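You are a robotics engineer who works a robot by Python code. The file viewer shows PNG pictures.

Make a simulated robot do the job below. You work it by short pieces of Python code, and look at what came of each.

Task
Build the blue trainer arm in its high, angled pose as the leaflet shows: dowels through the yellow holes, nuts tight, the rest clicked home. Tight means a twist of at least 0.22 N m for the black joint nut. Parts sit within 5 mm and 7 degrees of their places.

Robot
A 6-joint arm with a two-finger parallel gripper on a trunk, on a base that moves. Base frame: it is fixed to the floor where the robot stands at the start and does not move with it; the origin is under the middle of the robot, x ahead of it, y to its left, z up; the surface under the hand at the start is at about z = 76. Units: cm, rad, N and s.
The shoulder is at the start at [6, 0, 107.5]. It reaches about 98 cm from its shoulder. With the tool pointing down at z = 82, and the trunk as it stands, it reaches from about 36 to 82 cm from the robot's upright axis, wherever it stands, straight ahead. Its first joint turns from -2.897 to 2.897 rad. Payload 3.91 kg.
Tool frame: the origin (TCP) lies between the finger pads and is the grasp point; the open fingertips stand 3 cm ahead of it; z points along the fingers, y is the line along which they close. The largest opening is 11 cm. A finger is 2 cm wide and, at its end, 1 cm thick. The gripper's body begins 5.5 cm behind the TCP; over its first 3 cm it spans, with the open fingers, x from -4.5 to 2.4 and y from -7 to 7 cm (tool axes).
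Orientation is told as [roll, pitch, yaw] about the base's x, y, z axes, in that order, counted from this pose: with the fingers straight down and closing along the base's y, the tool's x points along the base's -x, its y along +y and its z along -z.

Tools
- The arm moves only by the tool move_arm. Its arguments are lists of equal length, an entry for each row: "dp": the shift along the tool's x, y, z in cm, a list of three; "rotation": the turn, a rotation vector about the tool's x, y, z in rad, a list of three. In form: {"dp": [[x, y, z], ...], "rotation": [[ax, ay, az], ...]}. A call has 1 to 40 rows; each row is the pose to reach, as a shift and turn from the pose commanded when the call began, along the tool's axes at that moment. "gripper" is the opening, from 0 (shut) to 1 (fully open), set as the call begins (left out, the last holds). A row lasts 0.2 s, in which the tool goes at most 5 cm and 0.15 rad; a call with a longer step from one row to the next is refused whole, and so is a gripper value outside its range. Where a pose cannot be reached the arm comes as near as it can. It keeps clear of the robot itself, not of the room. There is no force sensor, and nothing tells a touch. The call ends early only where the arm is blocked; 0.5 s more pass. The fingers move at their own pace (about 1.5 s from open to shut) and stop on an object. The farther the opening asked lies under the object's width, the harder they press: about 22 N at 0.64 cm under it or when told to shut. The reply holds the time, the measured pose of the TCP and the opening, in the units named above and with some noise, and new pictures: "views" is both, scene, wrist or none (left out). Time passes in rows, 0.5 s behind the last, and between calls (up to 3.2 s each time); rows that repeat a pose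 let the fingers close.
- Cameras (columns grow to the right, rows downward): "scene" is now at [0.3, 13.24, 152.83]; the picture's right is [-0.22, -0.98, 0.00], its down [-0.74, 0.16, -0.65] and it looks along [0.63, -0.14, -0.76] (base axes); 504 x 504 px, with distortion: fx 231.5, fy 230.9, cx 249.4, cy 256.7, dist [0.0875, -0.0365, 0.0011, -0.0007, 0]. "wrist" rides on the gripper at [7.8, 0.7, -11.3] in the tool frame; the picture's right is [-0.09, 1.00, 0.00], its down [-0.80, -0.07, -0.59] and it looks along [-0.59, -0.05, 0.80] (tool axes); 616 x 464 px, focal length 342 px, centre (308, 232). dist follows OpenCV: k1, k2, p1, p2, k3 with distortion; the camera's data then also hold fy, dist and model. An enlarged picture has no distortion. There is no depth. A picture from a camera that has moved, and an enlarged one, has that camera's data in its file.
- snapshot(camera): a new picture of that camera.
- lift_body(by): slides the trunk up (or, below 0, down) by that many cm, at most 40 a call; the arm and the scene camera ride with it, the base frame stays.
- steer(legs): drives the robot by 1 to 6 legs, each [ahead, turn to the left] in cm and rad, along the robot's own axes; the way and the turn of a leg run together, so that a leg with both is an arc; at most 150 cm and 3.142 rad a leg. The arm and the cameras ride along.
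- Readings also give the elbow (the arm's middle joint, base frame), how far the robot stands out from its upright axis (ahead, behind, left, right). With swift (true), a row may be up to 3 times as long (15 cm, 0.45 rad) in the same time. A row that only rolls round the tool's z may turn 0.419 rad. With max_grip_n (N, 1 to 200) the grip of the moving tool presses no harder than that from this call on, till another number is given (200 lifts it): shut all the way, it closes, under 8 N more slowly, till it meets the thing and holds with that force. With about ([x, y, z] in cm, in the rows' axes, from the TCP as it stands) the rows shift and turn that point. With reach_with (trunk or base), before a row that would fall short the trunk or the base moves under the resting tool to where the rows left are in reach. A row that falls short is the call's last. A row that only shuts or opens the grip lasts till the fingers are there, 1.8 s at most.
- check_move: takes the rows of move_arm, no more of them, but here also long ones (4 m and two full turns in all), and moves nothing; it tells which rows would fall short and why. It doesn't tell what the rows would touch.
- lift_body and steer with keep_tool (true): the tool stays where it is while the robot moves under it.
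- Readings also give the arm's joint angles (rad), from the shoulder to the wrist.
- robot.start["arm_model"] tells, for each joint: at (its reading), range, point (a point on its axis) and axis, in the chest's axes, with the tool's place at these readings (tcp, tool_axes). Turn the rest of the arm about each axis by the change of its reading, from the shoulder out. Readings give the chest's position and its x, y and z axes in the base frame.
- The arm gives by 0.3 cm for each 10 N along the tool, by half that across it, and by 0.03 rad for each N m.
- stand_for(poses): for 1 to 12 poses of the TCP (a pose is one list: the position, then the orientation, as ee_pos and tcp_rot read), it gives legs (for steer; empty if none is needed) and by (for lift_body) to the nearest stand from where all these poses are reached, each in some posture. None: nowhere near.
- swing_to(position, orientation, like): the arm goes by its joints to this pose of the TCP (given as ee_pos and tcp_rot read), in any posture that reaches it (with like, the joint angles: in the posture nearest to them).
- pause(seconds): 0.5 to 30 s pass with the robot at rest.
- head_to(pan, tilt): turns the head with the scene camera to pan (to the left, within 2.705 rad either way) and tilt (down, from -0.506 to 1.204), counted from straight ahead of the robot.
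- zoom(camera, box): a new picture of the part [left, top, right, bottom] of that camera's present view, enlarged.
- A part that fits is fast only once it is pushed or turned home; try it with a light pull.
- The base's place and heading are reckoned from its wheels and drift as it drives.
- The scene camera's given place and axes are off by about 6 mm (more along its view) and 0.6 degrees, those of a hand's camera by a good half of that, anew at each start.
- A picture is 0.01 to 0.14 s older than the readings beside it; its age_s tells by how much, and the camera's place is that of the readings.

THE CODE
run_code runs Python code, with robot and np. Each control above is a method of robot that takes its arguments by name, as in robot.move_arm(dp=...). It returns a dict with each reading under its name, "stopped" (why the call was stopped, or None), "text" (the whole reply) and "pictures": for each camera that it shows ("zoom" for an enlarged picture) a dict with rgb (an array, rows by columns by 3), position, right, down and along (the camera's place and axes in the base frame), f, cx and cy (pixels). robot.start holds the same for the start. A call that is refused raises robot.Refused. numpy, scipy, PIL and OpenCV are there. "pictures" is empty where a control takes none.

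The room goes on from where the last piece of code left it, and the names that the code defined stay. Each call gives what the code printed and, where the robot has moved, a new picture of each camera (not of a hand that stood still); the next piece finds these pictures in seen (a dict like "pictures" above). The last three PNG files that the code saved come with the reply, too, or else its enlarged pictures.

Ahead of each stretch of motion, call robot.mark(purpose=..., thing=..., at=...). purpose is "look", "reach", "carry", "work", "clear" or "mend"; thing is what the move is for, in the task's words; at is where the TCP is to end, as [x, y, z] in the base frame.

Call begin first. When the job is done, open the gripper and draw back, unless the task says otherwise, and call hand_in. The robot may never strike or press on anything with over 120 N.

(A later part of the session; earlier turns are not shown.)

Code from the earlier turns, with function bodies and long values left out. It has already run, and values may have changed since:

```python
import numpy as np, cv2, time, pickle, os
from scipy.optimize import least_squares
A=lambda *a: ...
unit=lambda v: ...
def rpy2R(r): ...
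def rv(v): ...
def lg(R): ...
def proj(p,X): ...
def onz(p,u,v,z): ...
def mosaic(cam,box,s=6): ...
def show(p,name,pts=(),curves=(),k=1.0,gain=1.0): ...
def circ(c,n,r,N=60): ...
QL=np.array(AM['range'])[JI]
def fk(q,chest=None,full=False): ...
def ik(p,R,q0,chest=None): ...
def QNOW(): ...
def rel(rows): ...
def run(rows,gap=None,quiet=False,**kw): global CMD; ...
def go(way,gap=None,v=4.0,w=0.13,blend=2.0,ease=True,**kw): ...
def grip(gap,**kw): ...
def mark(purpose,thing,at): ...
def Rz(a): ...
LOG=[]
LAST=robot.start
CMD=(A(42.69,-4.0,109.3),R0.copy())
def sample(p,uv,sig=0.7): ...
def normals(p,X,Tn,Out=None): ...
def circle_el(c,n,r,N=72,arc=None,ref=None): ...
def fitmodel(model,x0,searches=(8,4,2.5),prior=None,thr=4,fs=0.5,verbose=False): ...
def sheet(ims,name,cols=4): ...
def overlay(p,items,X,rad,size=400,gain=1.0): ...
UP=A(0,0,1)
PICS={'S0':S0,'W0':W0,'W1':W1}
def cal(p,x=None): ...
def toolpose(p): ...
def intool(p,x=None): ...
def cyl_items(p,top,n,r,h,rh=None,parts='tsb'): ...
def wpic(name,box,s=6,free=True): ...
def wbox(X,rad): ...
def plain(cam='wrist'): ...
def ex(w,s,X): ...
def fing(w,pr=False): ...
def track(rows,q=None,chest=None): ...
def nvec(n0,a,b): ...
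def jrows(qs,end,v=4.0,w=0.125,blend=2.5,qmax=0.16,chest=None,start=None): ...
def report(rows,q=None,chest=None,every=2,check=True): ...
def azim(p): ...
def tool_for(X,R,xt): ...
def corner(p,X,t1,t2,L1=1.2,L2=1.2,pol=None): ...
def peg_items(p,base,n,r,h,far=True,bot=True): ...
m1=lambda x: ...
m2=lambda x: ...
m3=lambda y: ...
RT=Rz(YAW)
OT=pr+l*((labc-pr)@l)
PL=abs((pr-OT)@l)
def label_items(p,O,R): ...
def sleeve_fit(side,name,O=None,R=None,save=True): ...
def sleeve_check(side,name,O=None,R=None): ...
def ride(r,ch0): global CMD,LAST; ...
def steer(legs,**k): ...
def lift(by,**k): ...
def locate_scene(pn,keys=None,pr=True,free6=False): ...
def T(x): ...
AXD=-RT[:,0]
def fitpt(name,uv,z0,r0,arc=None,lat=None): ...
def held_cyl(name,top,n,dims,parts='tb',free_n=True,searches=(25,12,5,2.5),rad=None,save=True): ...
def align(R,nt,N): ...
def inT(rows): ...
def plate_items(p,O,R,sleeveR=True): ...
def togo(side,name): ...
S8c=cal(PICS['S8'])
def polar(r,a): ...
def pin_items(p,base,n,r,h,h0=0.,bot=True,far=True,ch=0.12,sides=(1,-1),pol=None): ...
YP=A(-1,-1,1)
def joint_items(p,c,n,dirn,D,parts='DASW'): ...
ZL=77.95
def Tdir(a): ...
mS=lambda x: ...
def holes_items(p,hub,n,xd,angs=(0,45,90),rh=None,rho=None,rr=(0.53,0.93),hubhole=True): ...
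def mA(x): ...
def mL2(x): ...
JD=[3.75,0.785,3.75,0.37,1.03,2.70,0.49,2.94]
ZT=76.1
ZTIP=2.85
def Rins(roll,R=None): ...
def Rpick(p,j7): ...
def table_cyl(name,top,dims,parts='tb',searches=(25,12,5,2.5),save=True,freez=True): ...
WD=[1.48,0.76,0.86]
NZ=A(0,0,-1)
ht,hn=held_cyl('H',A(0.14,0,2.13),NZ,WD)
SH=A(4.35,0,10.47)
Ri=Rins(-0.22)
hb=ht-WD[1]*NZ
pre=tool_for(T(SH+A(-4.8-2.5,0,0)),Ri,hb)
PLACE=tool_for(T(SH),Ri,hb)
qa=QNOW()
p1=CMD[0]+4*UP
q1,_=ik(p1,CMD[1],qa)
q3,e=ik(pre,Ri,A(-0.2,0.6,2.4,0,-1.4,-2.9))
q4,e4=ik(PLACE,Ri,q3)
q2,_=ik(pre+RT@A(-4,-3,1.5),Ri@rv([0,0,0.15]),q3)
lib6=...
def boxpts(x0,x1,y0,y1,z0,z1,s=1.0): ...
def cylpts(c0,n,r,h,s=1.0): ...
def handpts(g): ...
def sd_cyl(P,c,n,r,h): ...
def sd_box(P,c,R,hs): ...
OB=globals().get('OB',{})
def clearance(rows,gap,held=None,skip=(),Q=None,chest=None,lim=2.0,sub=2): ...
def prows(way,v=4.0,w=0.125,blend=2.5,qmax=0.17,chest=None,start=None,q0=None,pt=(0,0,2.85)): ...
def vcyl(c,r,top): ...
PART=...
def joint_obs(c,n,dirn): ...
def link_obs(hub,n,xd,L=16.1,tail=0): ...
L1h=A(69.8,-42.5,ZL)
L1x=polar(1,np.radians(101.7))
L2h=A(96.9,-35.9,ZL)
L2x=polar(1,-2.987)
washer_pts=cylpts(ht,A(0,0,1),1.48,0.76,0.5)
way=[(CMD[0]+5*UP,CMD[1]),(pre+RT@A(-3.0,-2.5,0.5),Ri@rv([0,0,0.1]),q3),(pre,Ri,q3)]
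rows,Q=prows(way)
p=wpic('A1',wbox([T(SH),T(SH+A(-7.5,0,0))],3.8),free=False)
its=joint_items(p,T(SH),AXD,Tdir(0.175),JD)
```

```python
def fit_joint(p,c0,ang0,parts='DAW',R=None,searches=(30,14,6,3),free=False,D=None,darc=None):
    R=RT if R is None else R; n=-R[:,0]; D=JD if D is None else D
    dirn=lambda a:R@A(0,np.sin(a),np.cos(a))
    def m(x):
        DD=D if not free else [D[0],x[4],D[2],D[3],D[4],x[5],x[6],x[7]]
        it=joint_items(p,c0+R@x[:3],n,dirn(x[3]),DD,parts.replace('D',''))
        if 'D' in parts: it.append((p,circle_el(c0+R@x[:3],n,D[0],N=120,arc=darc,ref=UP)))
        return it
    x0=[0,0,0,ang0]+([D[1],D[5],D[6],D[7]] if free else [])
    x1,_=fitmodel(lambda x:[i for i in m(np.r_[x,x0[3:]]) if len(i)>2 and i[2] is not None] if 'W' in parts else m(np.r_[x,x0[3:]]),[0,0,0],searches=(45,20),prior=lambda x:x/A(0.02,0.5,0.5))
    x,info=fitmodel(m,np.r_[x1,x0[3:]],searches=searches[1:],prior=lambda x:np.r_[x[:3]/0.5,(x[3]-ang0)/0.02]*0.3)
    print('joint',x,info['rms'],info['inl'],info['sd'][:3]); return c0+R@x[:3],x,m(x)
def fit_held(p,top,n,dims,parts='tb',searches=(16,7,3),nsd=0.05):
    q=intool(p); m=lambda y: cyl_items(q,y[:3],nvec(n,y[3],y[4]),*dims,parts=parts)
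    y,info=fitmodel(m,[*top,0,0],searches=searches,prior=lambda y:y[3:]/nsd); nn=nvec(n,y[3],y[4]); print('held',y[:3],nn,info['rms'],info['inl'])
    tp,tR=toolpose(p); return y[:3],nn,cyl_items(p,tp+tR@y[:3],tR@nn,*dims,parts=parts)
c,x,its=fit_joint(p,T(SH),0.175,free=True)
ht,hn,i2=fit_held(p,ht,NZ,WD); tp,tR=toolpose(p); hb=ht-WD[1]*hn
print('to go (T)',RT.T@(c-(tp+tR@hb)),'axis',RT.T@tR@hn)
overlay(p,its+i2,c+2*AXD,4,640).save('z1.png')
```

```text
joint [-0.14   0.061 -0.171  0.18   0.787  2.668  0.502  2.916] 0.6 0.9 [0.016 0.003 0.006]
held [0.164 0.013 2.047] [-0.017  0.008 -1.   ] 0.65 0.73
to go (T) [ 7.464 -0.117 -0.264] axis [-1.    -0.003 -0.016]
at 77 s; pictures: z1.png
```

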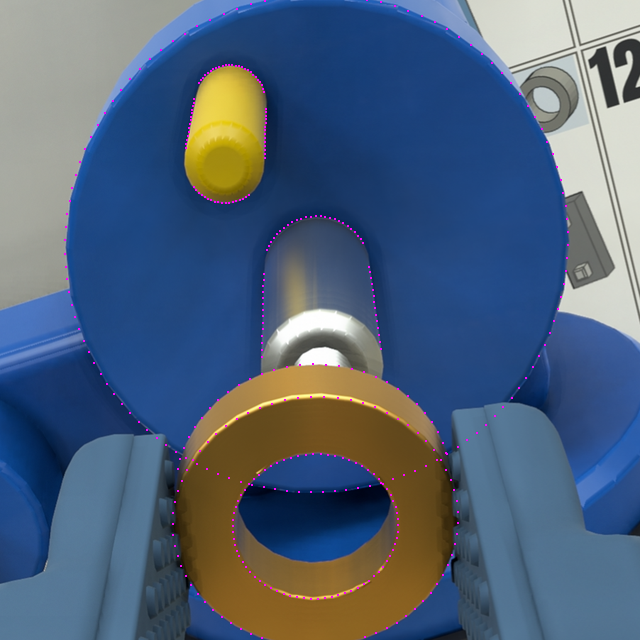

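```python
JD=list(np.array([3.75,0.787,3.72,0.37,1.03,2.668,0.502,2.916])*1.008)
def ring_togo(name,c0,ang,dims,parts='DAW',seat=0.0,save=True,darc=None,hparts='tb'):
    global ht,hn,hb,CJ
    w=CMD[0]+CMD[1]@ht
    p=wpic(name,wbox([c0,w],3.8),free=False)
    c,x,its=fit_joint(p,c0,ang,parts,darc=darc); CJ=c
    ht,hn,i2=fit_held(p,ht,NZ,dims,nsd=0.01,parts=hparts); tp,tR=toolpose(p); hb=ht-dims[1]*hn
    tg=RT.T@(c+seat*AXD-(tp+tR@hb)); print('to go (T)',tg,'tool axis',RT.T@tR[:,2])
    if save: overlay(p,its+i2,c+2*AXD,4,480).save('z1.png')
    return tg
def goT(deltas,**k):
    p0=CMD[0].copy(); return run([(p0+RT@A(dv),CMD[1]) for dv in deltas],**k)
c,x,its=fit_joint(p,T(SH),0.18); tg=RT.T@(c-(tp+tR@hb)); print(tg)
s=tg[0]-4.3
go([(CMD[0]+RT@A(s-1.5,tg[1],tg[2]),CMD[1]),(CMD[0]+RT@A(s,tg[1],tg[2]),CMD[1],0.7)],v=1.2,blend=1.5)
tg=ring_togo('A2',c,0.18,WD,'DW')
```

```text
joint [ 0.033  0.075 -0.232  0.18 ] 0.61 0.91 [0.016 0.003 0.005]
[ 7.637 -0.103 -0.325]
t 78.9 pos [63.46, 12.55, 87.16] err(tool) [-0.112  0.12  -0.106] rot [-0.003 -0.    -0.001] gap 2.88 q [-0.22   0.691  2.264  0.026 -1.384 -2.929] 
A2 tool-cmd [0.048 0.024 0.014] [-0.371 -2.174  0.813]
joint [ 0.086 -0.068  0.024  0.181] 0.65 0.78 [0.019 0.004 0.005]
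held [0.165 0.002 2.058] [-0.007 -0.011 -1.   ] 0.65 0.63
to go (T) [4.106 0.151 0.065] tool axis [ 1.     0.    -0.002]
at 79 s; pictures: scene, wrist, z1.png
```

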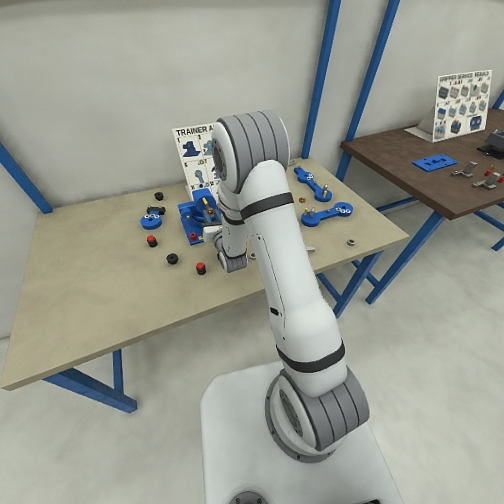

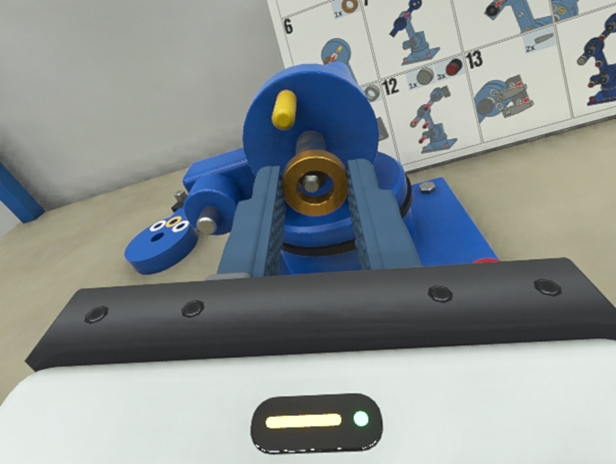

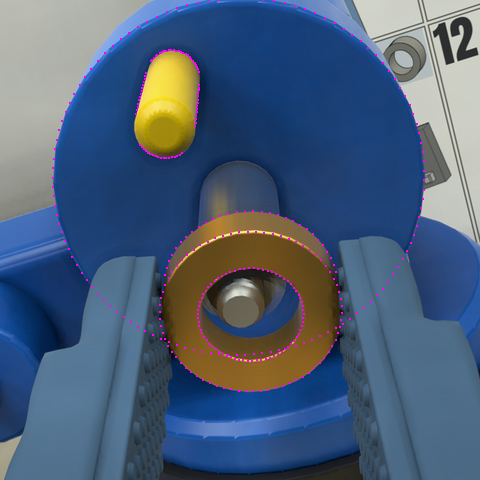

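```python
mark('carry','brass washer',CMD[0]+RT@tg)
goT([(0.0,0.13,0.04),(0.2,0.13,0.04),(0.5,0.13,0.04),(0.8,0.13,0.04)])
tg=ring_togo('A3',CJ,0.18,WD,'DW',darc=(-115,115))
```

```text
t 80.0 pos [64.23, 12.94, 87.43] err(tool) [ 0.091 -0.029 -0.075] rot [-0.006 -0.001 -0.002] gap 2.88 q [-0.225  0.691  2.243  0.033 -1.361 -2.93 ] 
A3 tool-cmd [ 0.159 -0.053 -0.104] [-3.297 -4.33  -0.459]
joint [-0.078 -0.004 -0.02   0.184] 0.66 0.82 [0.018 0.004 0.005]
held [ 0.159 -0.002  2.076] [-0.001 -0.018 -1.   ] 0.7 0.6
to go (T) [ 3.328 -0.029 -0.103] tool axis [ 1.    -0.002 -0.005]
at 80 s; pictures: scene, wrist, z1.png
```

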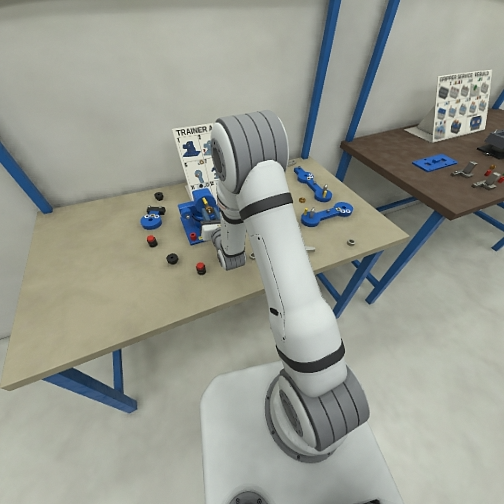

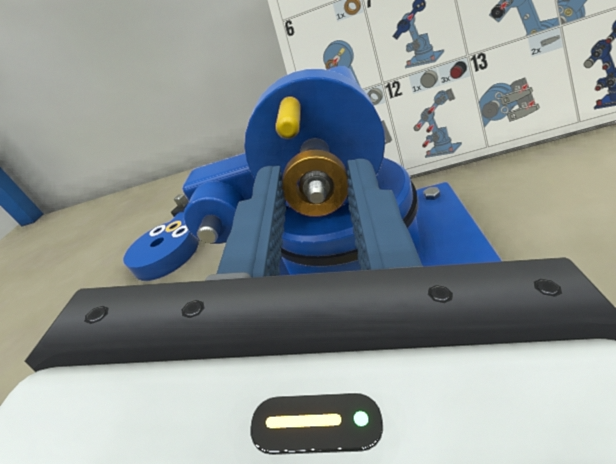

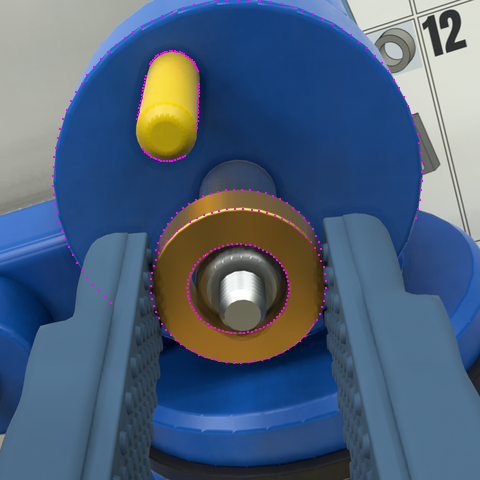

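```python
goT([(s,0,0) for s in [0.3,0.8,1.4,2.0,2.6,3.05,3.35,3.55]])
tg=ring_togo('A4',CJ,0.18,WD,'DW',darc=(-100,100))
```

```text
t 81.9 pos [67.38, 13.52, 87.51] err(tool) [ 0.179  0.002 -0.422] rot [-0.003 -0.    -0.003] gap 2.88 q [-0.222  0.724  2.142  0.03  -1.295 -2.93 ] 
A4 tool-cmd [ 0.246 -0.066 -0.443] [-1.451 -1.258 -0.879]
joint [0.092 0.067 0.114 0.185] 0.68 0.65 [0.02  0.004 0.005]
held [0.157 0.01  2.089] [ 0.01   0.002 -1.   ] 0.68 0.65
to go (T) [ 0.196  0.036 -0.077] tool axis [ 1.    -0.001 -0.002]
at 82 s; pictures: scene, wrist, z1.png
```

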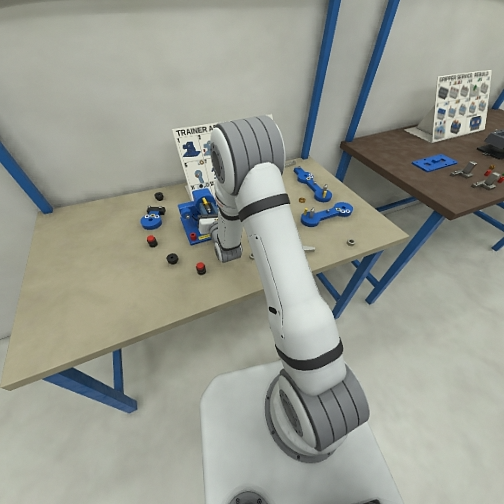

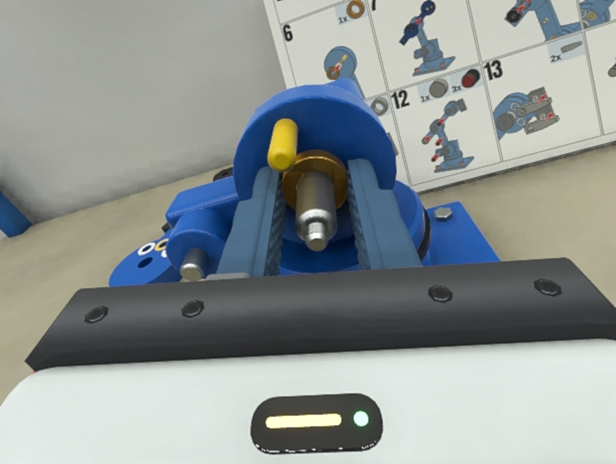

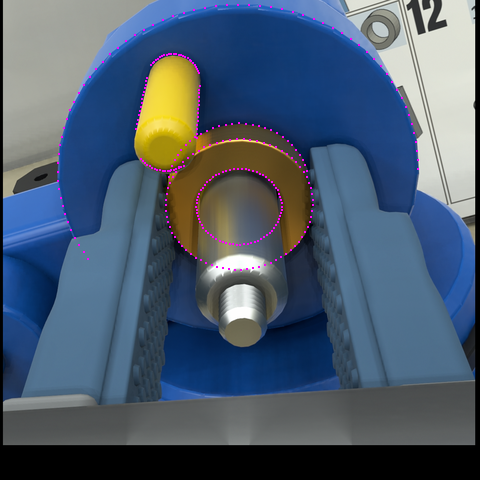

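```python
JD=list(np.array([3.75,0.787,3.72,0.37,1.03,2.668,0.502,2.916])*1.002); WD=[1.49,0.765,0.866]
SH=RT.T@(CJ-OT)-A(0.1,0.03,0); print('SH',SH)
OB['axle1']=joint_obs(T(SH),AXD,Tdir(0.18))
def Rgrip(xdir): z=A(0,0,-1); x=unit(A(xdir[0],xdir[1],0)); return np.array([x,np.cross(z,x),z]).T
GO=5.6; Rg=Rgrip(-L1x); G=L1h+GO*L1x; G[2]=ZT+0.15+2.9; pre=G+7*UP
qg,e=ik(pre,Rg,A(0.5,1,0.8,0,1.3,-2.3)); print(qg,e,ik(G,Rg,qg))
back=CMD[0]+7.5*AXD
rows,Q=prows([(back,CMD[1],None,2.5),(pre+A(-3,6,4),Rg,qg),(pre,Rg,qg)]); clearance(rows[3:],6.5,Q=Q[3:]); print(inT(rows)[:8])
```

```text
SH [ 4.383  0.041 10.355]
[ 0.531  1.048  0.753 -0.001  1.341 -2.304] 3.182873507453034e-14 (array([ 0.531,  1.107,  0.825, -0.001,  1.21 , -2.304]), 3.21743970781427e-14)
rows 24 q end [ 0.531  1.048  0.753 -0.001  1.341 -2.304] q4max 2.38 j6 -1.39..1.34 
clear: all > 2
[[ 4.3  0.1 10. ]
 [ 2.9  0.1 10. ]
 [ 0.6  0.1 10. ]
 [-1.4 -0.5 10. ]
 [-2.7 -2.  10. ]
 [-3.3 -4.4 10. ]
 [-3.6 -7.1 10. ]
 [-4.  -9.8 10. ]]
at 82 s; pictures: none, as the robot has not moved
```

```python
mark('clear','brass washer',back)
goT([(-0.2,0,0.08)],gap=4.2); 
back=CMD[0]+8.3*AXD
rows,Q=prows([(back,CMD[1],None,2.5),(pre+A(-3,6,4),Rg,qg),(pre,Rg,qg)])
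mark('reach','upper arm link',G)
run([CMD]+rows[:4],quiet=True) if False else None
run([CMD]+rows,gap=6.0)
p=wpic('L1a',wbox([L1h,L1h+8*L1x],3.8),free=False)
def link_items(p,hub,n,xd,D,angs=(0,45,90),peg=True,disc=(60,300)):
    """D=(R,rhub,rho,rring,rhole,pegx,pegr,pegh)"""
    n=unit(n); xd=unit(xd-n*(xd@n)); yd=np.cross(n,xd); it=[(p,circle_el(hub,n,D[1],N=40),A(1,1,1))]
    for a in angs:
        c=hub+D[2]*(np.cos(np.radians(a))*xd+np.sin(np.radians(a))*yd); it.append((p,circle_el(c,n,D[3],N=36),YP))
    if disc: it.append((p,circle_el(hub,n,D[0],N=100,arc=disc,ref=xd)))
    return it
LD=[3.79,0.82,2.70,0.955]
m=lambda x: link_items(p,A(x[0],x[1],ZL),UP,polar(1,x[2]),x[3:7])
x,info=fitmodel(m,[*L1h[:2],np.radians(101.7),*LD],searches=(35,18,7,3),prior=lambda x:(x[3:7]-A(LD))/0.05); print(x,info['rms'],info['inl'])
overlay(p,m(x),L1h+3*L1x,6,640).save('z1.png'); XL1=x
S9=mosaic('scene',[175,175,259,259]); show(S9,'z2.png')
```

```text
t 82.6 pos [67.4, 13.29, 87.56] err(tool) [ 0.2    0.232 -0.248] rot [-0.003 -0.    -0.002] gap 4.23 q [-0.222  0.721  2.145  0.03  -1.295 -2.93 ] 
rows 25 q end [ 0.532  1.046  0.753 -0.     1.342 -2.305] q4max 2.40 j6 -1.42..1.34 
t 88.7 pos [68.48, -37.09, 86.13] err(tool) [0.035 0.195 0.02 ] rot [-0.008 -0.001 -0.002] gap 6.01 q [ 0.532  1.042  0.764 -0.003  1.342 -2.306] 
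L1a tool-cmd [-0.105 -0.016  0.084] [-5.605 -5.076 -1.297]
[ 69.74  -42.157   1.767   3.802   0.797   2.715   0.948] 0.65 0.78
at 89 s; pictures: scene, wrist, z1.png, z2.png
```

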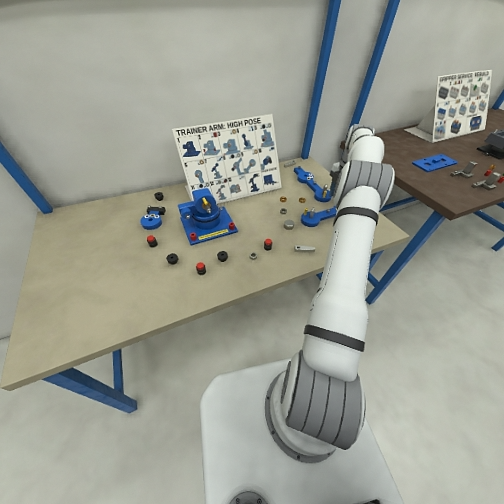

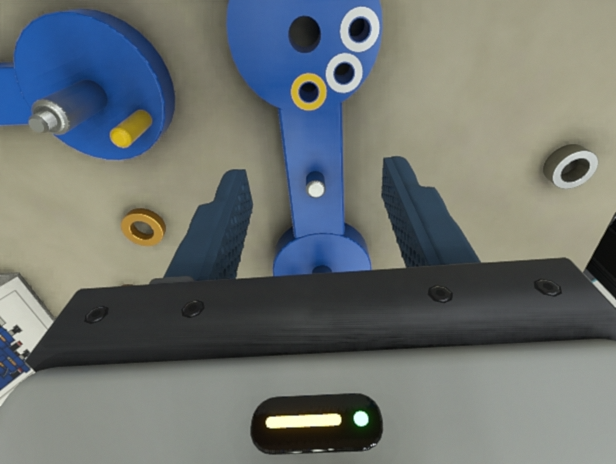

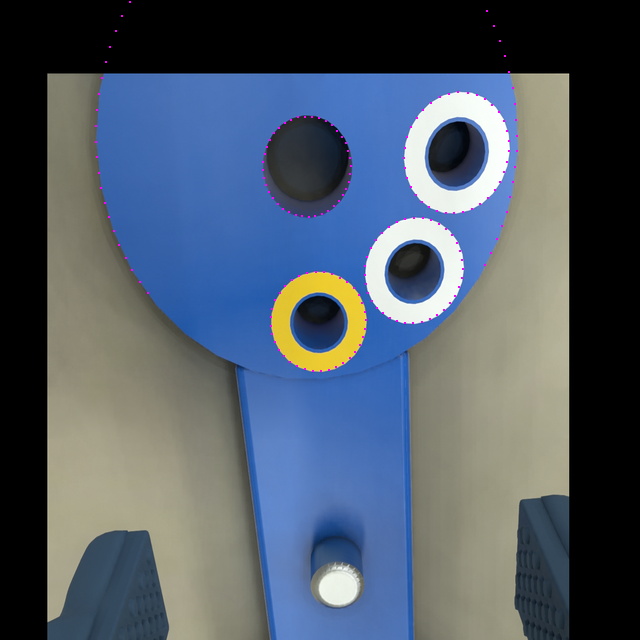

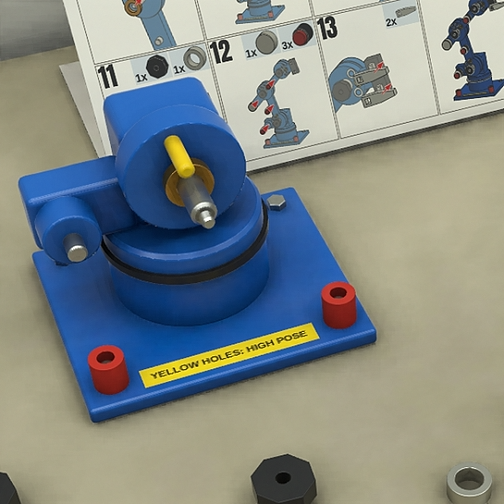

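```python
for r_,cp,cR in LOG:
    if r_['t']>47: print(r_['t'],cp.round(1),'ee',(A(r_['ee_pos'])-cp).round(2),(lg(rpy2R(r_['tcp_rot'])@cR.T)*1e3).round(1)) if r_['t'] in (48.6,53.9,55.5,69.4,70.7,77.3,78.9,88.7) else None
for n in ['W23','W25','W26','W32','A1','A2','L1a']:
    tp,tR=toolpose(PICS[n]); print(n,'cam',(tp-PICS[n]['CMD'][0]).round(2),(lg(tR@PICS[n]['CMD'][1].T)*1e3).round(1))
print(LAST['text'])
```

```text
48.6 [ 72.9 -45.5  90.6] ee [-0.12  0.07  0.09] [1.4 2.2 0.4]
53.9 [61.3 20.4 84.4] ee [-0.07  0.01  0.23] [ 3.8  6.7 -5.3]
55.5 [63.9 20.5 82.1] ee [-0.17  0.14  0.02] [-0.2  0.5  3.1]
69.4 [ 48.9 -29.3  84.1] ee [-0.14 -0.1   0.16] [-2.8 -0.1  0.8]
70.7 [ 49.  -29.   78.9] ee [-0.15  0.04  0.03] [-1.4  1.4  0.8]
77.3 [60.3 12.1 87.6] ee [-0.27  0.07  0.01] [-3.3  0.2 -2.9]
78.9 [63.5 12.7 87.3] ee [-0.09 -0.11 -0.14] [-1.4  0.8 -2.9]
88.7 [ 68.7 -37.   86.2] ee [-0.18 -0.07 -0.02] [-0.7  8.   2. ]
W23 cam [-0.19  0.08 -0.  ] [-0.6  2.1 -0.9]
W25 cam [-0.14  0.01  0.32] [ 4.2  4.5 -6. ]
W26 cam [-0.13  0.08  0.04] [ 1.5 -2.   2.1]
W32 cam [-0.11  0.05  0.16] [-0.5  1.6  1.8]
A1 cam [-0.29  0.13  0.08] [-2.8  2.7 -0.7]
A2 cam [ 0.02 -0.03  0.04] [0.4 2.3 0.1]
L1a cam [-0.01  0.11 -0.08] [3.8 6.5 1.3]
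t: 88.7
ee_pos: [68.48, -37.09, 86.13]
tcp_rot: [0.008, -0.001, 1.777]
finger_gap: 6.01
joint angles: [0.532, 1.042, 0.0, 0.764, -0.003, 1.342, -2.306]
elbow: [36.97, -18.36, 111.52]
joints allow a turn about the tool's z of: [5.236, -0.698]
trunk travel left (down, up): [-37.1, 23.9]
robot x, y, heading: [-0.89, -0.23, 0.002]
stands out: [75.1, 26.0, 26.3, 47.3]
chest position: [-0.64, 0.13, 94.58]
chest axes: [[1.0, 0.0016, -0.0001], [-0.0016, 1.0, -0.0001], [0.0001, 0.0001, 1.0]]
head pan, tilt: [-0.218, 0.862]
at 89 s; pictures: none, as the robot has not moved
```

```python
LD=[3.80,0.80,2.712,0.948]
L1h=A(XL1[0],XL1[1],ZL); L1x=polar(1,XL1[2]); Rg=Rgrip(-L1x)
tp,tR=toolpose(p); G=L1h+GO*L1x; G[2]=ZT+0.2+2.95; G=G+(CMD[0]-tp)*A(0.5,0.5,0)
go([(G+3*UP,Rg),(G,Rg,1.5)],v=3)
def held_link(name,hub,n,xd,angs=(0,45,90),disc=((30,95),(265,330)),searches=(30,14,6,3),save=True,box=None,nsd=0.05):
    w=CMD[0]+CMD[1]@hub
    p=wpic(name,box if box is not None else wbox([w,w+CMD[1]@xd*2],3.6),free=False); q=intool(p); yd=np.cross(n,xd)
    def fr(y): R=rv(y[3]*xd+y[4]*yd+y[5]*n); return y[:3],R@n,R@xd
    m=lambda y: link_items(q,*fr(y),LD,angs=angs,disc=disc)
    y,info=fitmodel(m,[*hub,0,0,0],searches=searches,prior=lambda y:y[3:]/nsd); h,nn,xx=fr(y); print(name,'hub',h,'n',nn,'x',xx,info['rms'],info['inl'],'sd',info['sd'])
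    if save: overlay(q,m(y),h+1.5*xx,3.6,480).save('z1.png')
    return h,nn,xx
hh,hn,hx=held_link('H',A(GO,0,ZTIP+0.3-1.85),NZ,A(-1,0,0))
```

```text
t 90.2 pos [68.55, -36.78, 79.14] err(tool) [0.041 0.111 0.11 ] rot [-0.007 -0.001 -0.001] gap 6.01 q [ 0.527  1.096  0.845 -0.003  1.208 -2.292] 
H tool-cmd [-0.093  0.013  0.039] [-6.102 -4.508 -0.907]
H hub [5.709 0.04  1.155] n [ 0.003 -0.    -1.   ] x [-1.     0.002 -0.003] 0.61 0.74 sd [0.003 0.004 0.01  0.003 0.004 0.001]
at 90 s; pictures: scene, wrist, z1.png
```

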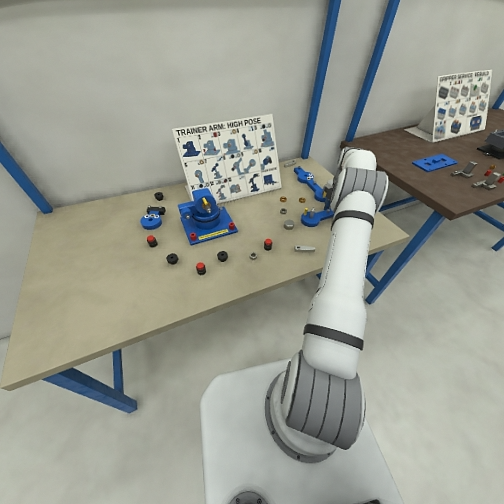

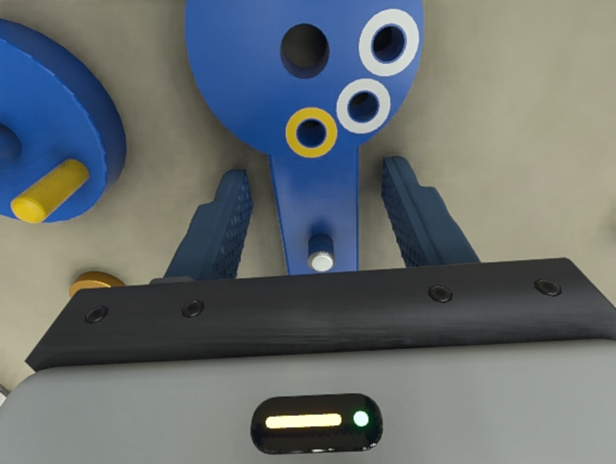

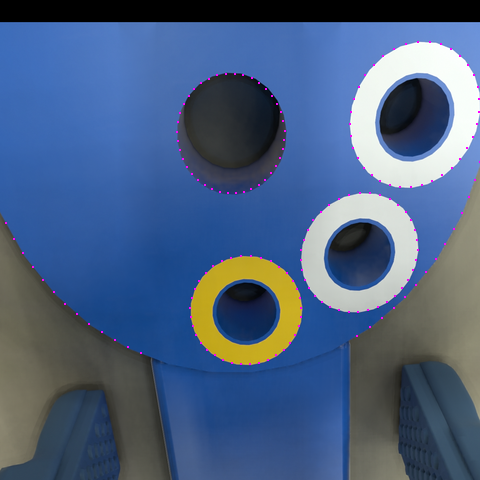

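```python
grip(0)
DW1=0.18
def link_pose_tool(hub,n,xd,Hub,N,XD):
    """tool pose that puts the held link (tool frame hub,n,xd) at Hub,N,XD"""
    F=np.array([xd,np.cross(n,xd),n]).T; XD=unit(XD-N*(XD@N)); Fw=np.array([XD,np.cross(N,XD),N]).T; R=Fw@F.T; return Hub-R@hub,R
SEAT1=SH+A(-0.77-1.85,0,0)
PLACE,Ri=link_pose_tool(hh,hn,hx,T(SEAT1),AXD,Tdir(DW1))
mark('carry','upper arm link',PLACE)
go([(CMD[0]+6*UP,CMD[1])],v=2.0)
hh,hn,hx=held_link('H',hh,hn,hx)
def link_pts(hub,n,xd,tail=0,dang=-np.pi/3):
    yd=np.cross(n,xd); F=np.array([xd,yd,n]).T
    P=np.vstack([cylpts([0,0,-1.85],UP,3.8,1.85),cylpts([16.1,0,-1.85],UP,3.8,1.95),boxpts(-tail,16,-1.7,1.7,-1.85,0.1),cylpts([16.1,0,0],UP,0.8,4.9),cylpts(A(16.1,0,0)+polar(2.7,dang),UP,0.5,3)])
    return hub+P@F.T
LP=link_pts(hh,hn,hx); OB.pop('L1')
PLACE,Ri=link_pose_tool(hh,hn,hx,T(SEAT1),AXD,Tdir(DW1))
look=PLACE+RT@A(-7.0,-7.8,0)
qi,e=ik(look,Ri,A(-0.1,0.5,2.4,0,-1.3,0)); print(qi,e,ik(PLACE,Ri,qi),ik(PLACE+RT@A(-7,0,0),Ri,qi))
rows,Q=prows([(CMD[0]+A(-2,3,6),CMD[1]),(look+RT@A(-1,-6,2),Ri@rv([0,0,-0.3]),qi),(look,Ri,qi)]); clearance(rows,3.4,LP,Q=Q,lim=3)
```

```text
t 91.2 pos [68.57, -36.8, 79.17] err(tool) [0.065 0.095 0.08 ] rot [-0.007 -0.001 -0.001] gap 3.57 q [ 0.527  1.096  0.843 -0.003  1.208 -2.293] 
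t 92.7 pos [68.45, -36.82, 85.26] err(tool) [ 0.061  0.217 -0.01 ] rot [-0.003  0.    -0.004] gap 3.57 q [ 0.529  1.035  0.796 -0.003  1.311 -2.293] 
H tool-cmd [-0.031  0.271 -0.185] [-4.861 -2.418 -0.915]
H hub [ 5.689 -0.01   1.183] n [ 0.01   0.001 -1.   ] x [-1.     0.002 -0.01 ] 0.64 0.78 sd [0.003 0.004 0.009 0.003 0.004 0.001]
[-0.032  0.489  2.384 -0.169 -1.296 -0.133] 6.324217490786378e-14 (array([-0.244,  0.567,  2.187,  0.053, -1.174, -0.198]), 2.2205390499635446e-14) (array([-0.253,  0.484,  2.396,  0.06 , -1.3  , -0.193]), 1.7798431484596332e-14)
rows 25 q end [-0.032  0.489  2.384 -0.169 -1.296 -0.133] q4max 2.38 j6 -1.30..1.32 
clear: all > 3
at 93 s; pictures: scene, wrist, z1.png
```

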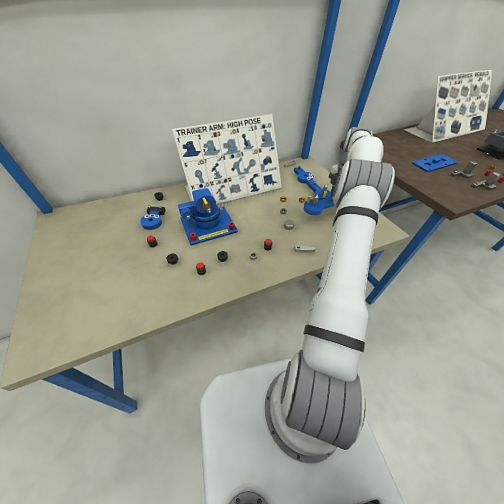

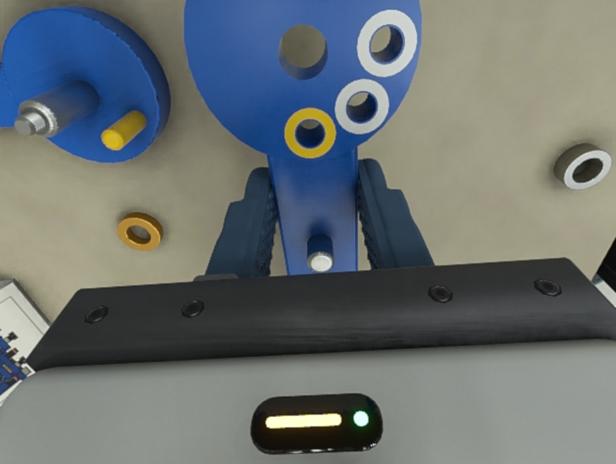

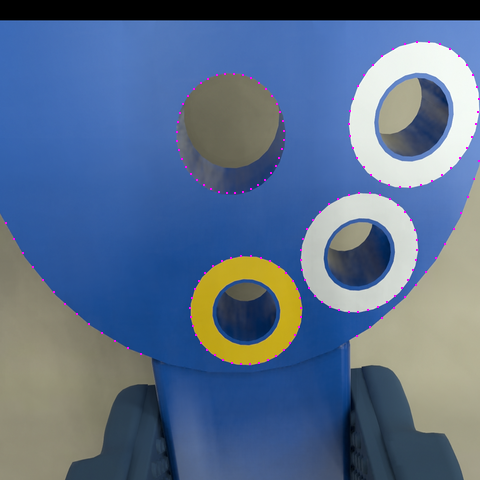

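```python
print(robot.check_move(**rel(rows))['text'])
r=run(rows)
p=wpic('B1',[200,0,616,200],free=False)
hh,hn,hx=held_link('H',hh,hn,hx,save=False)
its=joint_items(p,T(SH),AXD,Tdir(DW1),JD); show(p,'z1.png',curves=[i[1][0] for i in its],k=0.5)
```

```text
every row is in reach
t 98.0 pos [61.02, 5.41, 93.37] err(tool) [-0.118  0.044 -0.006] rot [-0.004  0.003  0.001] gap 3.57 q [-0.037  0.483  2.384 -0.166 -1.288 -0.133] 
B1 tool-cmd [-0.114  0.062  0.1  ] [-1.424  2.828  0.524]
H tool-cmd [-0.114  0.062  0.1  ] [-1.424  2.828  0.524]
H hub [ 5.701 -0.014  1.186] n [ 0.005 -0.002 -1.   ] x [-1.     0.004 -0.005] 0.62 0.87 sd [0.003 0.003 0.009 0.003 0.004 0.001]
at 98 s; pictures: scene, wrist, z1.png
```

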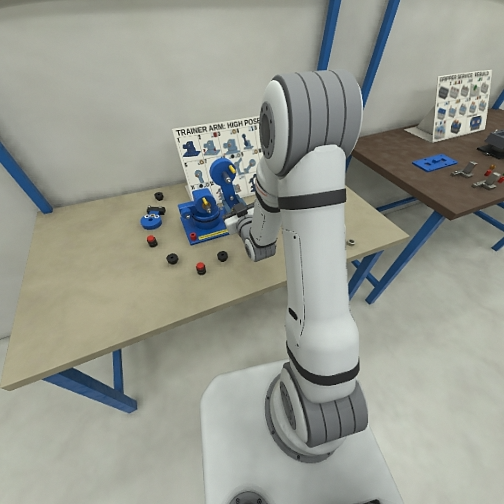

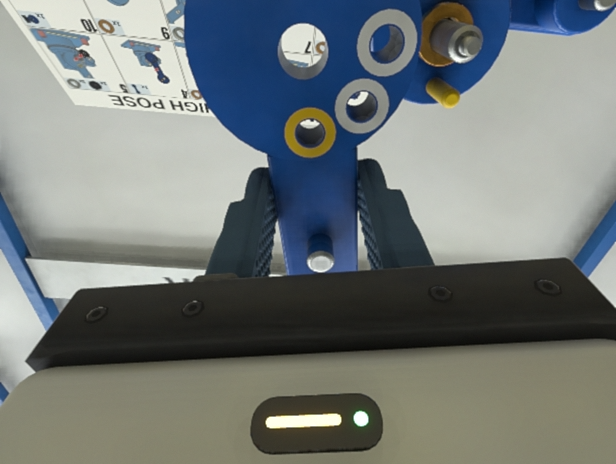

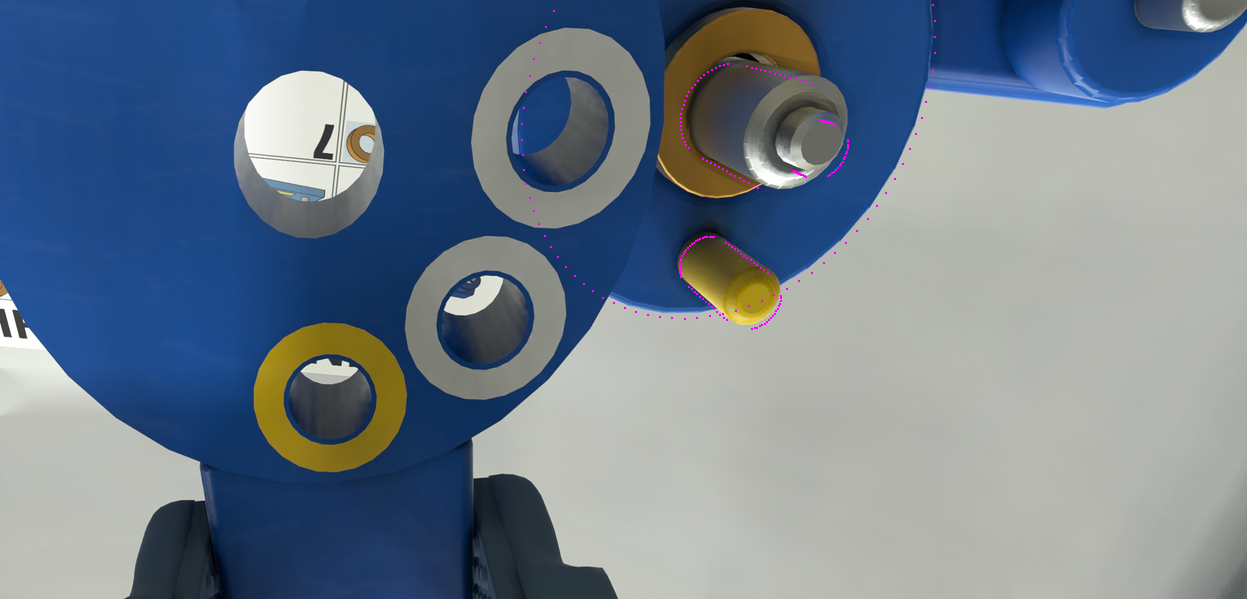

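```python
def jitems(p,c,n,dirn,D,parts,darc=None,h0=0.):
    it=[]
    if 'D' in parts: it.append((p,circle_el(c,n,D[0],N=120,arc=darc,ref=UP)))
    if 'A' in parts: it+=pin_items(p,c,n,D[1],D[2],h0=h0,bot=h0==0,far='E' in parts,ch=0.18)
    if 'S' in parts: it+=pin_items(p,c+D[2]*n,n,D[3],D[4],h0=0.25,bot=False,ch=0.08)
    if 'W' in parts: it+=pin_items(p,c+D[5]*dirn,n,D[6],D[7],pol=YP,ch=0.2)
    return it
pB=cal(PICS['B1']); pA=cal(PICS['A1']); pC=cal(PICS['A4'])
def m(x):
    D=[x[0],x[1],x[2],x[3],x[4],2.712,x[5],x[6]]; dr=Tdir(x[7])
    return jitems(pB,T(SH+x[8:11]),AXD,dr,D,'DAESW',darc=(-15,95),h0=1.0)+jitems(pA,T(SH+x[11:14]),AXD,dr,D,'DAW',darc=(-130,130))+jitems(pC,T(SH+x[14:17]),AXD,dr,D,'DAESW',darc=(-100,100),h0=1.5)
x0=[3.8,0.8,3.75,0.38,0.85,0.51,2.96,0.18,0.2,0,-0.1,0.2,0.03,-0.2,0.3,0.03,-0.1]
x,info=fitmodel(m,x0,searches=(22,12,6,3),prior=lambda x:x[8:]/1.0); print(x,info['rms'],info['inl']); print(info['sd'])
sheet([overlay(q,m(x),T(SH+A(-2,0,0.6)),3.3,500) for q in (pB,pC)],'z1.png'); XJ=x
tp,tR=toolpose(pB); print('to go',RT.T@(T(SEAT1+x[8:11])-(tp+tR@hh)),'n',RT.T@tR@hn,'roll',np.arctan2(*(RT.T@tR@hx)[1:]))
```

```text
[ 3.806  0.801  3.874  0.401  0.83   0.503  3.084  0.179  0.166 -0.034 -0.107  0.165  0.048 -0.169  0.112  0.048 -0.04 ] 0.68 0.81
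[0.005 0.002 0.019 0.002 0.013 0.002 0.016 0.001 0.03  0.013 0.004 0.041 0.004 0.011 0.029 0.003 0.01 ]
to go [ 7.079  7.688 -0.192] n [-1.    -0.003  0.008] roll 0.18099988961984775
at 98 s; pictures: z1.png
```

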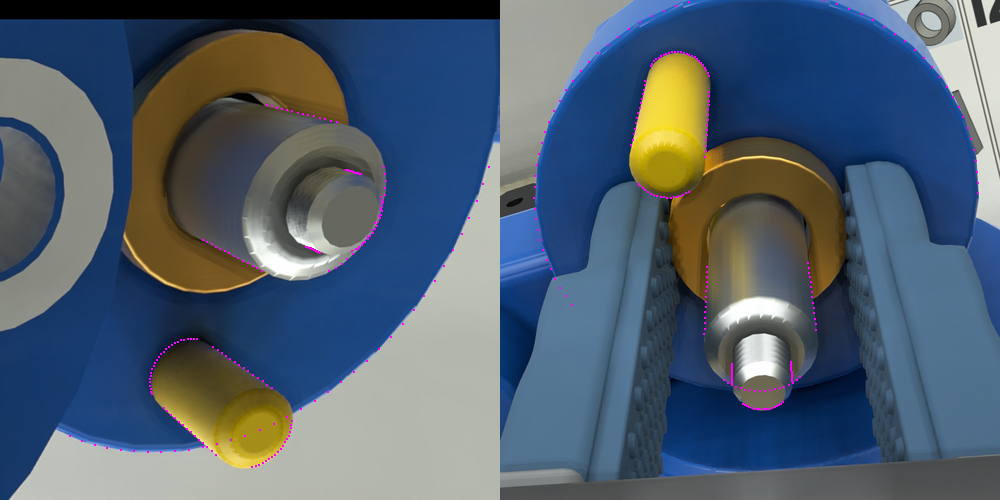

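```python
JD=[3.806,0.80,3.874,0.40,0.83,2.712,0.503,3.084]; WD=[1.512,0.775,0.878]
SH=SH+A(0.14,0.02,-0.08); SEAT1=SH+A(-0.77-1.85,0,0); DW1=0.179
tg=A(7.079,7.688,-0.192)
hub_now=CMD[0]+CMD[1]@hh; Rn=rv(np.cross(tR@hn,AXD)*0.7)@CMD[1]
def at_hub(H,R): return H-R@hh,R
way=[at_hub(hub_now+RT@A(0.6,tg[1]-0.5,tg[2]),Rn),at_hub(hub_now+RT@A(1.8,tg[1],tg[2]),Rn)+(1.0,),at_hub(hub_now+RT@A(tg[0]-4.3,tg[1],tg[2]),Rn)+(0.6,)]
go(way,v=2.5,blend=2)
p=wpic('B2',[255,5,420,165],free=False)
hh,hn,hx=held_link('H',hh,hn,hx,save=False)
its=jitems(p,T(SH),AXD,Tdir(DW1),JD,'AESW',h0=1); show(p,'z1.png',curves=[i[1][0] for i in its],k=0.8)
```

```text
t 100.0 pos [62.19, 13.41, 93.16] err(tool) [-0.094 -0.029 -0.039] rot [-0.006 -0.001  0.004] gap 3.57 q [-0.25   0.524  2.314  0.058 -1.264 -0.192] 
B2 tool-cmd [-0.042 -0.021  0.192] [-1.756 -1.555  5.28 ]
H tool-cmd [-0.042 -0.021  0.192] [-1.756 -1.555  5.28 ]
H hub [ 5.7   -0.018  1.185] n [ 0.004 -0.005 -1.   ] x [-1.     0.005 -0.004] 0.64 0.8 sd [0.003 0.005 0.01  0.005 0.005 0.002]
at 100 s; pictures: scene, wrist, z1.png
```

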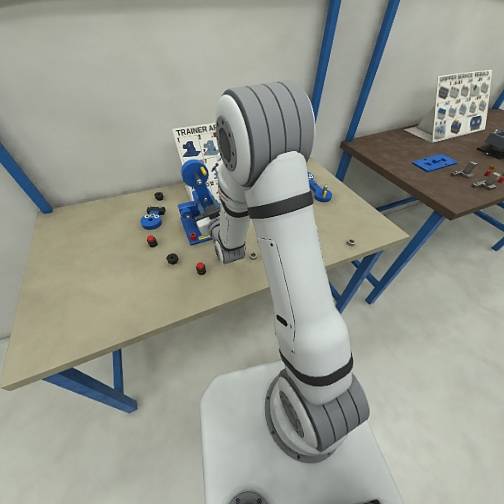

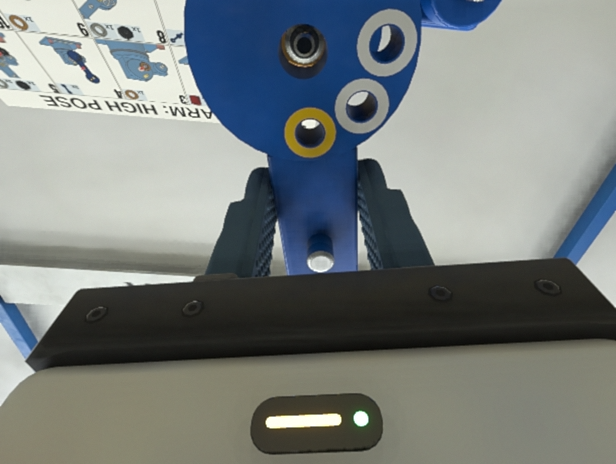

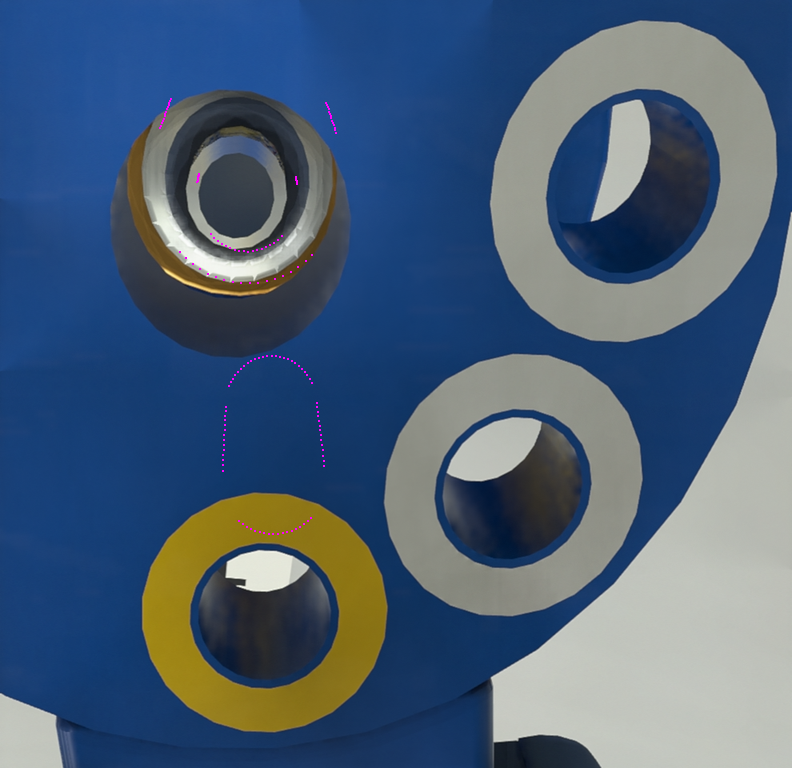

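```python
def stub_fit(p,c0,searches=(22,10,4,2.5),R=None):
    """c0: guess of the disc's centre; fits the stub's tip seen end on"""
    R=RT if R is None else R; n=-R[:,0]; L=JD[2]+JD[4]
    def m(x):
        c=c0+R@A(x[0],x[1],x[2])
        return [(p,circle_el(c+L*n,n,x[3],N=40),A(1,1,1)),(p,circle_el(c+(L-0.1)*n,n,0.40,N=40),-A(1,1,1))]
    x,info=fitmodel(m,[0,0,0,0.30],searches=searches,prior=lambda x:A(x[0]/0.01,(x[3]-0.3)/0.01)); print('stub',x,info['rms'],info['inl']); return c0+R@x[:3],m(x)
def link_togo(name,c0,ang,seat=2.62,box=[255,5,420,165],angs=(0,45,90),save=True,**k):
    global hh,hn,hx,CJ
    p=wpic(name,box,free=False) if name not in PICS else cal(PICS[name]); q=intool(p); yd=np.cross(hn,hx)
    def fr(y): R=rv(y[3]*hx+y[4]*yd+y[5]*hn); return y[:3],R@hn,R@hx
    m=lambda y: link_items(q,*fr(y),LD,angs=angs,disc=((30,95),(265,330)))
    y,info=fitmodel(m,[*hh,0,0,0],searches=(14,6,3),prior=lambda y:y[3:]/0.005); hh,hn,hx=fr(y)
    CJ,its=stub_fit(p,c0,**k); tp,tR=toolpose(p); back=tp+tR@(hh-1.85*hn)
    tg=RT.T@(CJ+(seat-1.85)*AXD-back); print('held',hh,info['inl'],'to go',tg,'n',RT.T@tR@hn,'roll err',np.arctan2(*(RT.T@tR@hx)[1:])-ang)
    if save: overlay(p,its,tp+tR@hh,1.3,360).save('z1.png')
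    return tg
tg=link_togo('B2',T(SH),DW1)
```

```text
stub [ 0.179 -0.087  0.023  0.298] 0.5 0.95
held [ 5.701 -0.018  1.164] 0.81 to go [4.358 0.036 0.113] n [-1.     0.     0.004] roll err -0.0016080039449684613
at 100 s; pictures: z1.png
```

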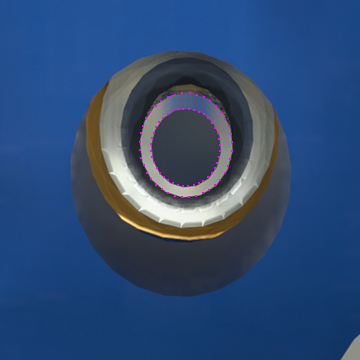

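```python
goT([(0.2,0.03,0.09),(0.6,0.03,0.09),(0.9,0.03,0.09),(1.0,0.03,0.09)])
tg=link_togo('B3',CJ-RT@A(0.1,0,0),DW1)
```

```text
t 101.1 pos [63.26, 13.53, 93.18] err(tool) [-0.003 -0.136  0.035] rot [-0.004 -0.     0.004] gap 3.57 q [-0.248  0.532  2.286  0.058 -1.243 -0.192] 
B3 tool-cmd [ 0.067 -0.08  -0.014] [-0.612 -1.828  3.672]
stub [-0.     0.021 -0.061  0.409] 0.76 0.61
held [ 5.7   -0.018  1.159] 0.79 to go [3.468 0.119 0.056] n [-1.     0.002  0.005] roll err 0.00024139676989526349
at 101 s; pictures: scene, wrist, z1.png
```

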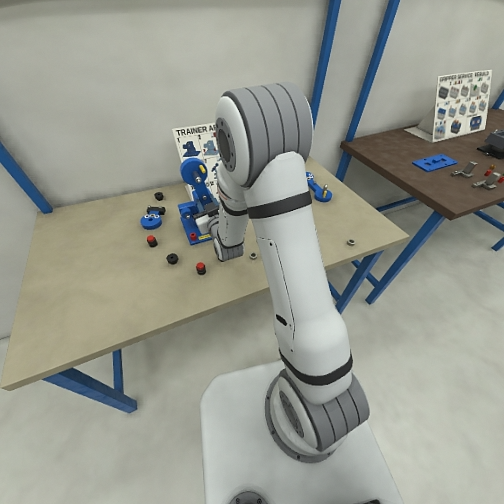

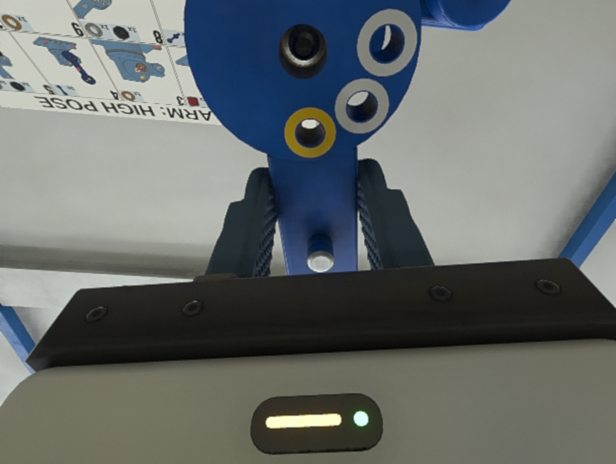

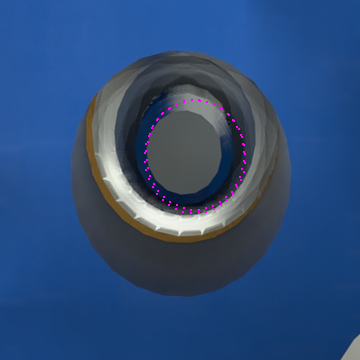

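```python
def score(items,cap=40):
    s=[]
    for it in items:
        uv,n=normals(it[0],*it[1]); g=sample(it[0],uv+1.2*n)-sample(it[0],uv-1.2*n)
        v=np.linalg.norm(g,axis=1) if len(it)<3 or it[2] is None else np.maximum(g@unit(it[2]),0); s.append(np.sqrt(np.minimum(v,cap)))
    return np.concatenate(s).mean()
def grid2(m,rng=0.35,step=0.02):
    """m(a,b)->items; best shift, found by sliding the projected outline"""
    it0=m(0,0); ia=m(0.1,0); ib=m(0,0.1); g=np.arange(-rng,rng+1e-9,step); a,b=[v.ravel() for v in np.meshgrid(g,g)]; S=0; N=0
    for i0,i1,i2 in zip(it0,ia,ib):
        p=i0[0]; uv,n=normals(p,*i0[1]); U=uv[None]+a[:,None,None]*(proj(p,i1[1][0])-uv)*10+b[:,None,None]*(proj(p,i2[1][0])-uv)*10
        gr=sample(p,U+1.3*n,1.0)-sample(p,U-1.3*n,1.0); v=np.linalg.norm(gr,axis=2) if len(i0)<3 or i0[2] is None else np.maximum(gr@unit(i0[2]),0)
        S=S+np.sqrt(np.minimum(v,40)).sum(1); N+=len(uv)
    k=S.argmax(); return a[k],b[k]
def stub_fit(p,c0,R=None,rng=0.35):
    R=RT if R is None else R; n=-R[:,0]; L=JD[2]+JD[4]
    m=lambda a,b:[(p,circle_el(c0+R@A(0,a,b)+L*n,n,0.297,N=40))]
    x,info=fitmodel(lambda x:m(*x),grid2(m,rng,0.012),searches=(3,2)); print('stub',x,info['rms'],info['inl']); return c0+R@A(0,*x),m(*x)
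tg=link_togo('B3',T(SH+A(0.1,0,0)),DW1)
```

```text
stub [-0.157 -0.063] 0.49 0.62
held [ 5.7   -0.018  1.158] 0.79 to go [3.491 0.028 0.033] n [-1.     0.002  0.006] roll err 0.00025959147955820217
at 101 s; pictures: z1.png
```

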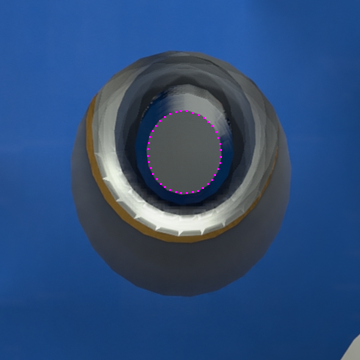

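```python
goT([(s,0.02,0.02) for s in [0.15,0.4,0.7,0.95]])
tg=link_togo('B4',T(SH+A(0.1,0,0)),DW1)
```

```text
t 102.4 pos [64.07, 13.82, 93.23] err(tool) [-0.051 -0.038 -0.065] rot [-0.002  0.001  0.003] gap 3.57 q [-0.248  0.541  2.258  0.056 -1.223 -0.194] 
B4 tool-cmd [-0.005  0.027 -0.051] [-1.989 -0.431  3.684]
stub [-0.056 -0.027] 0.49 0.62
held [ 5.701 -0.018  1.158] 0.74 to go [ 2.585 -0.012  0.002] n [-1.     0.001  0.007] roll err -3.1846324575424134e-05
at 102 s; pictures: scene, wrist, z1.png
```

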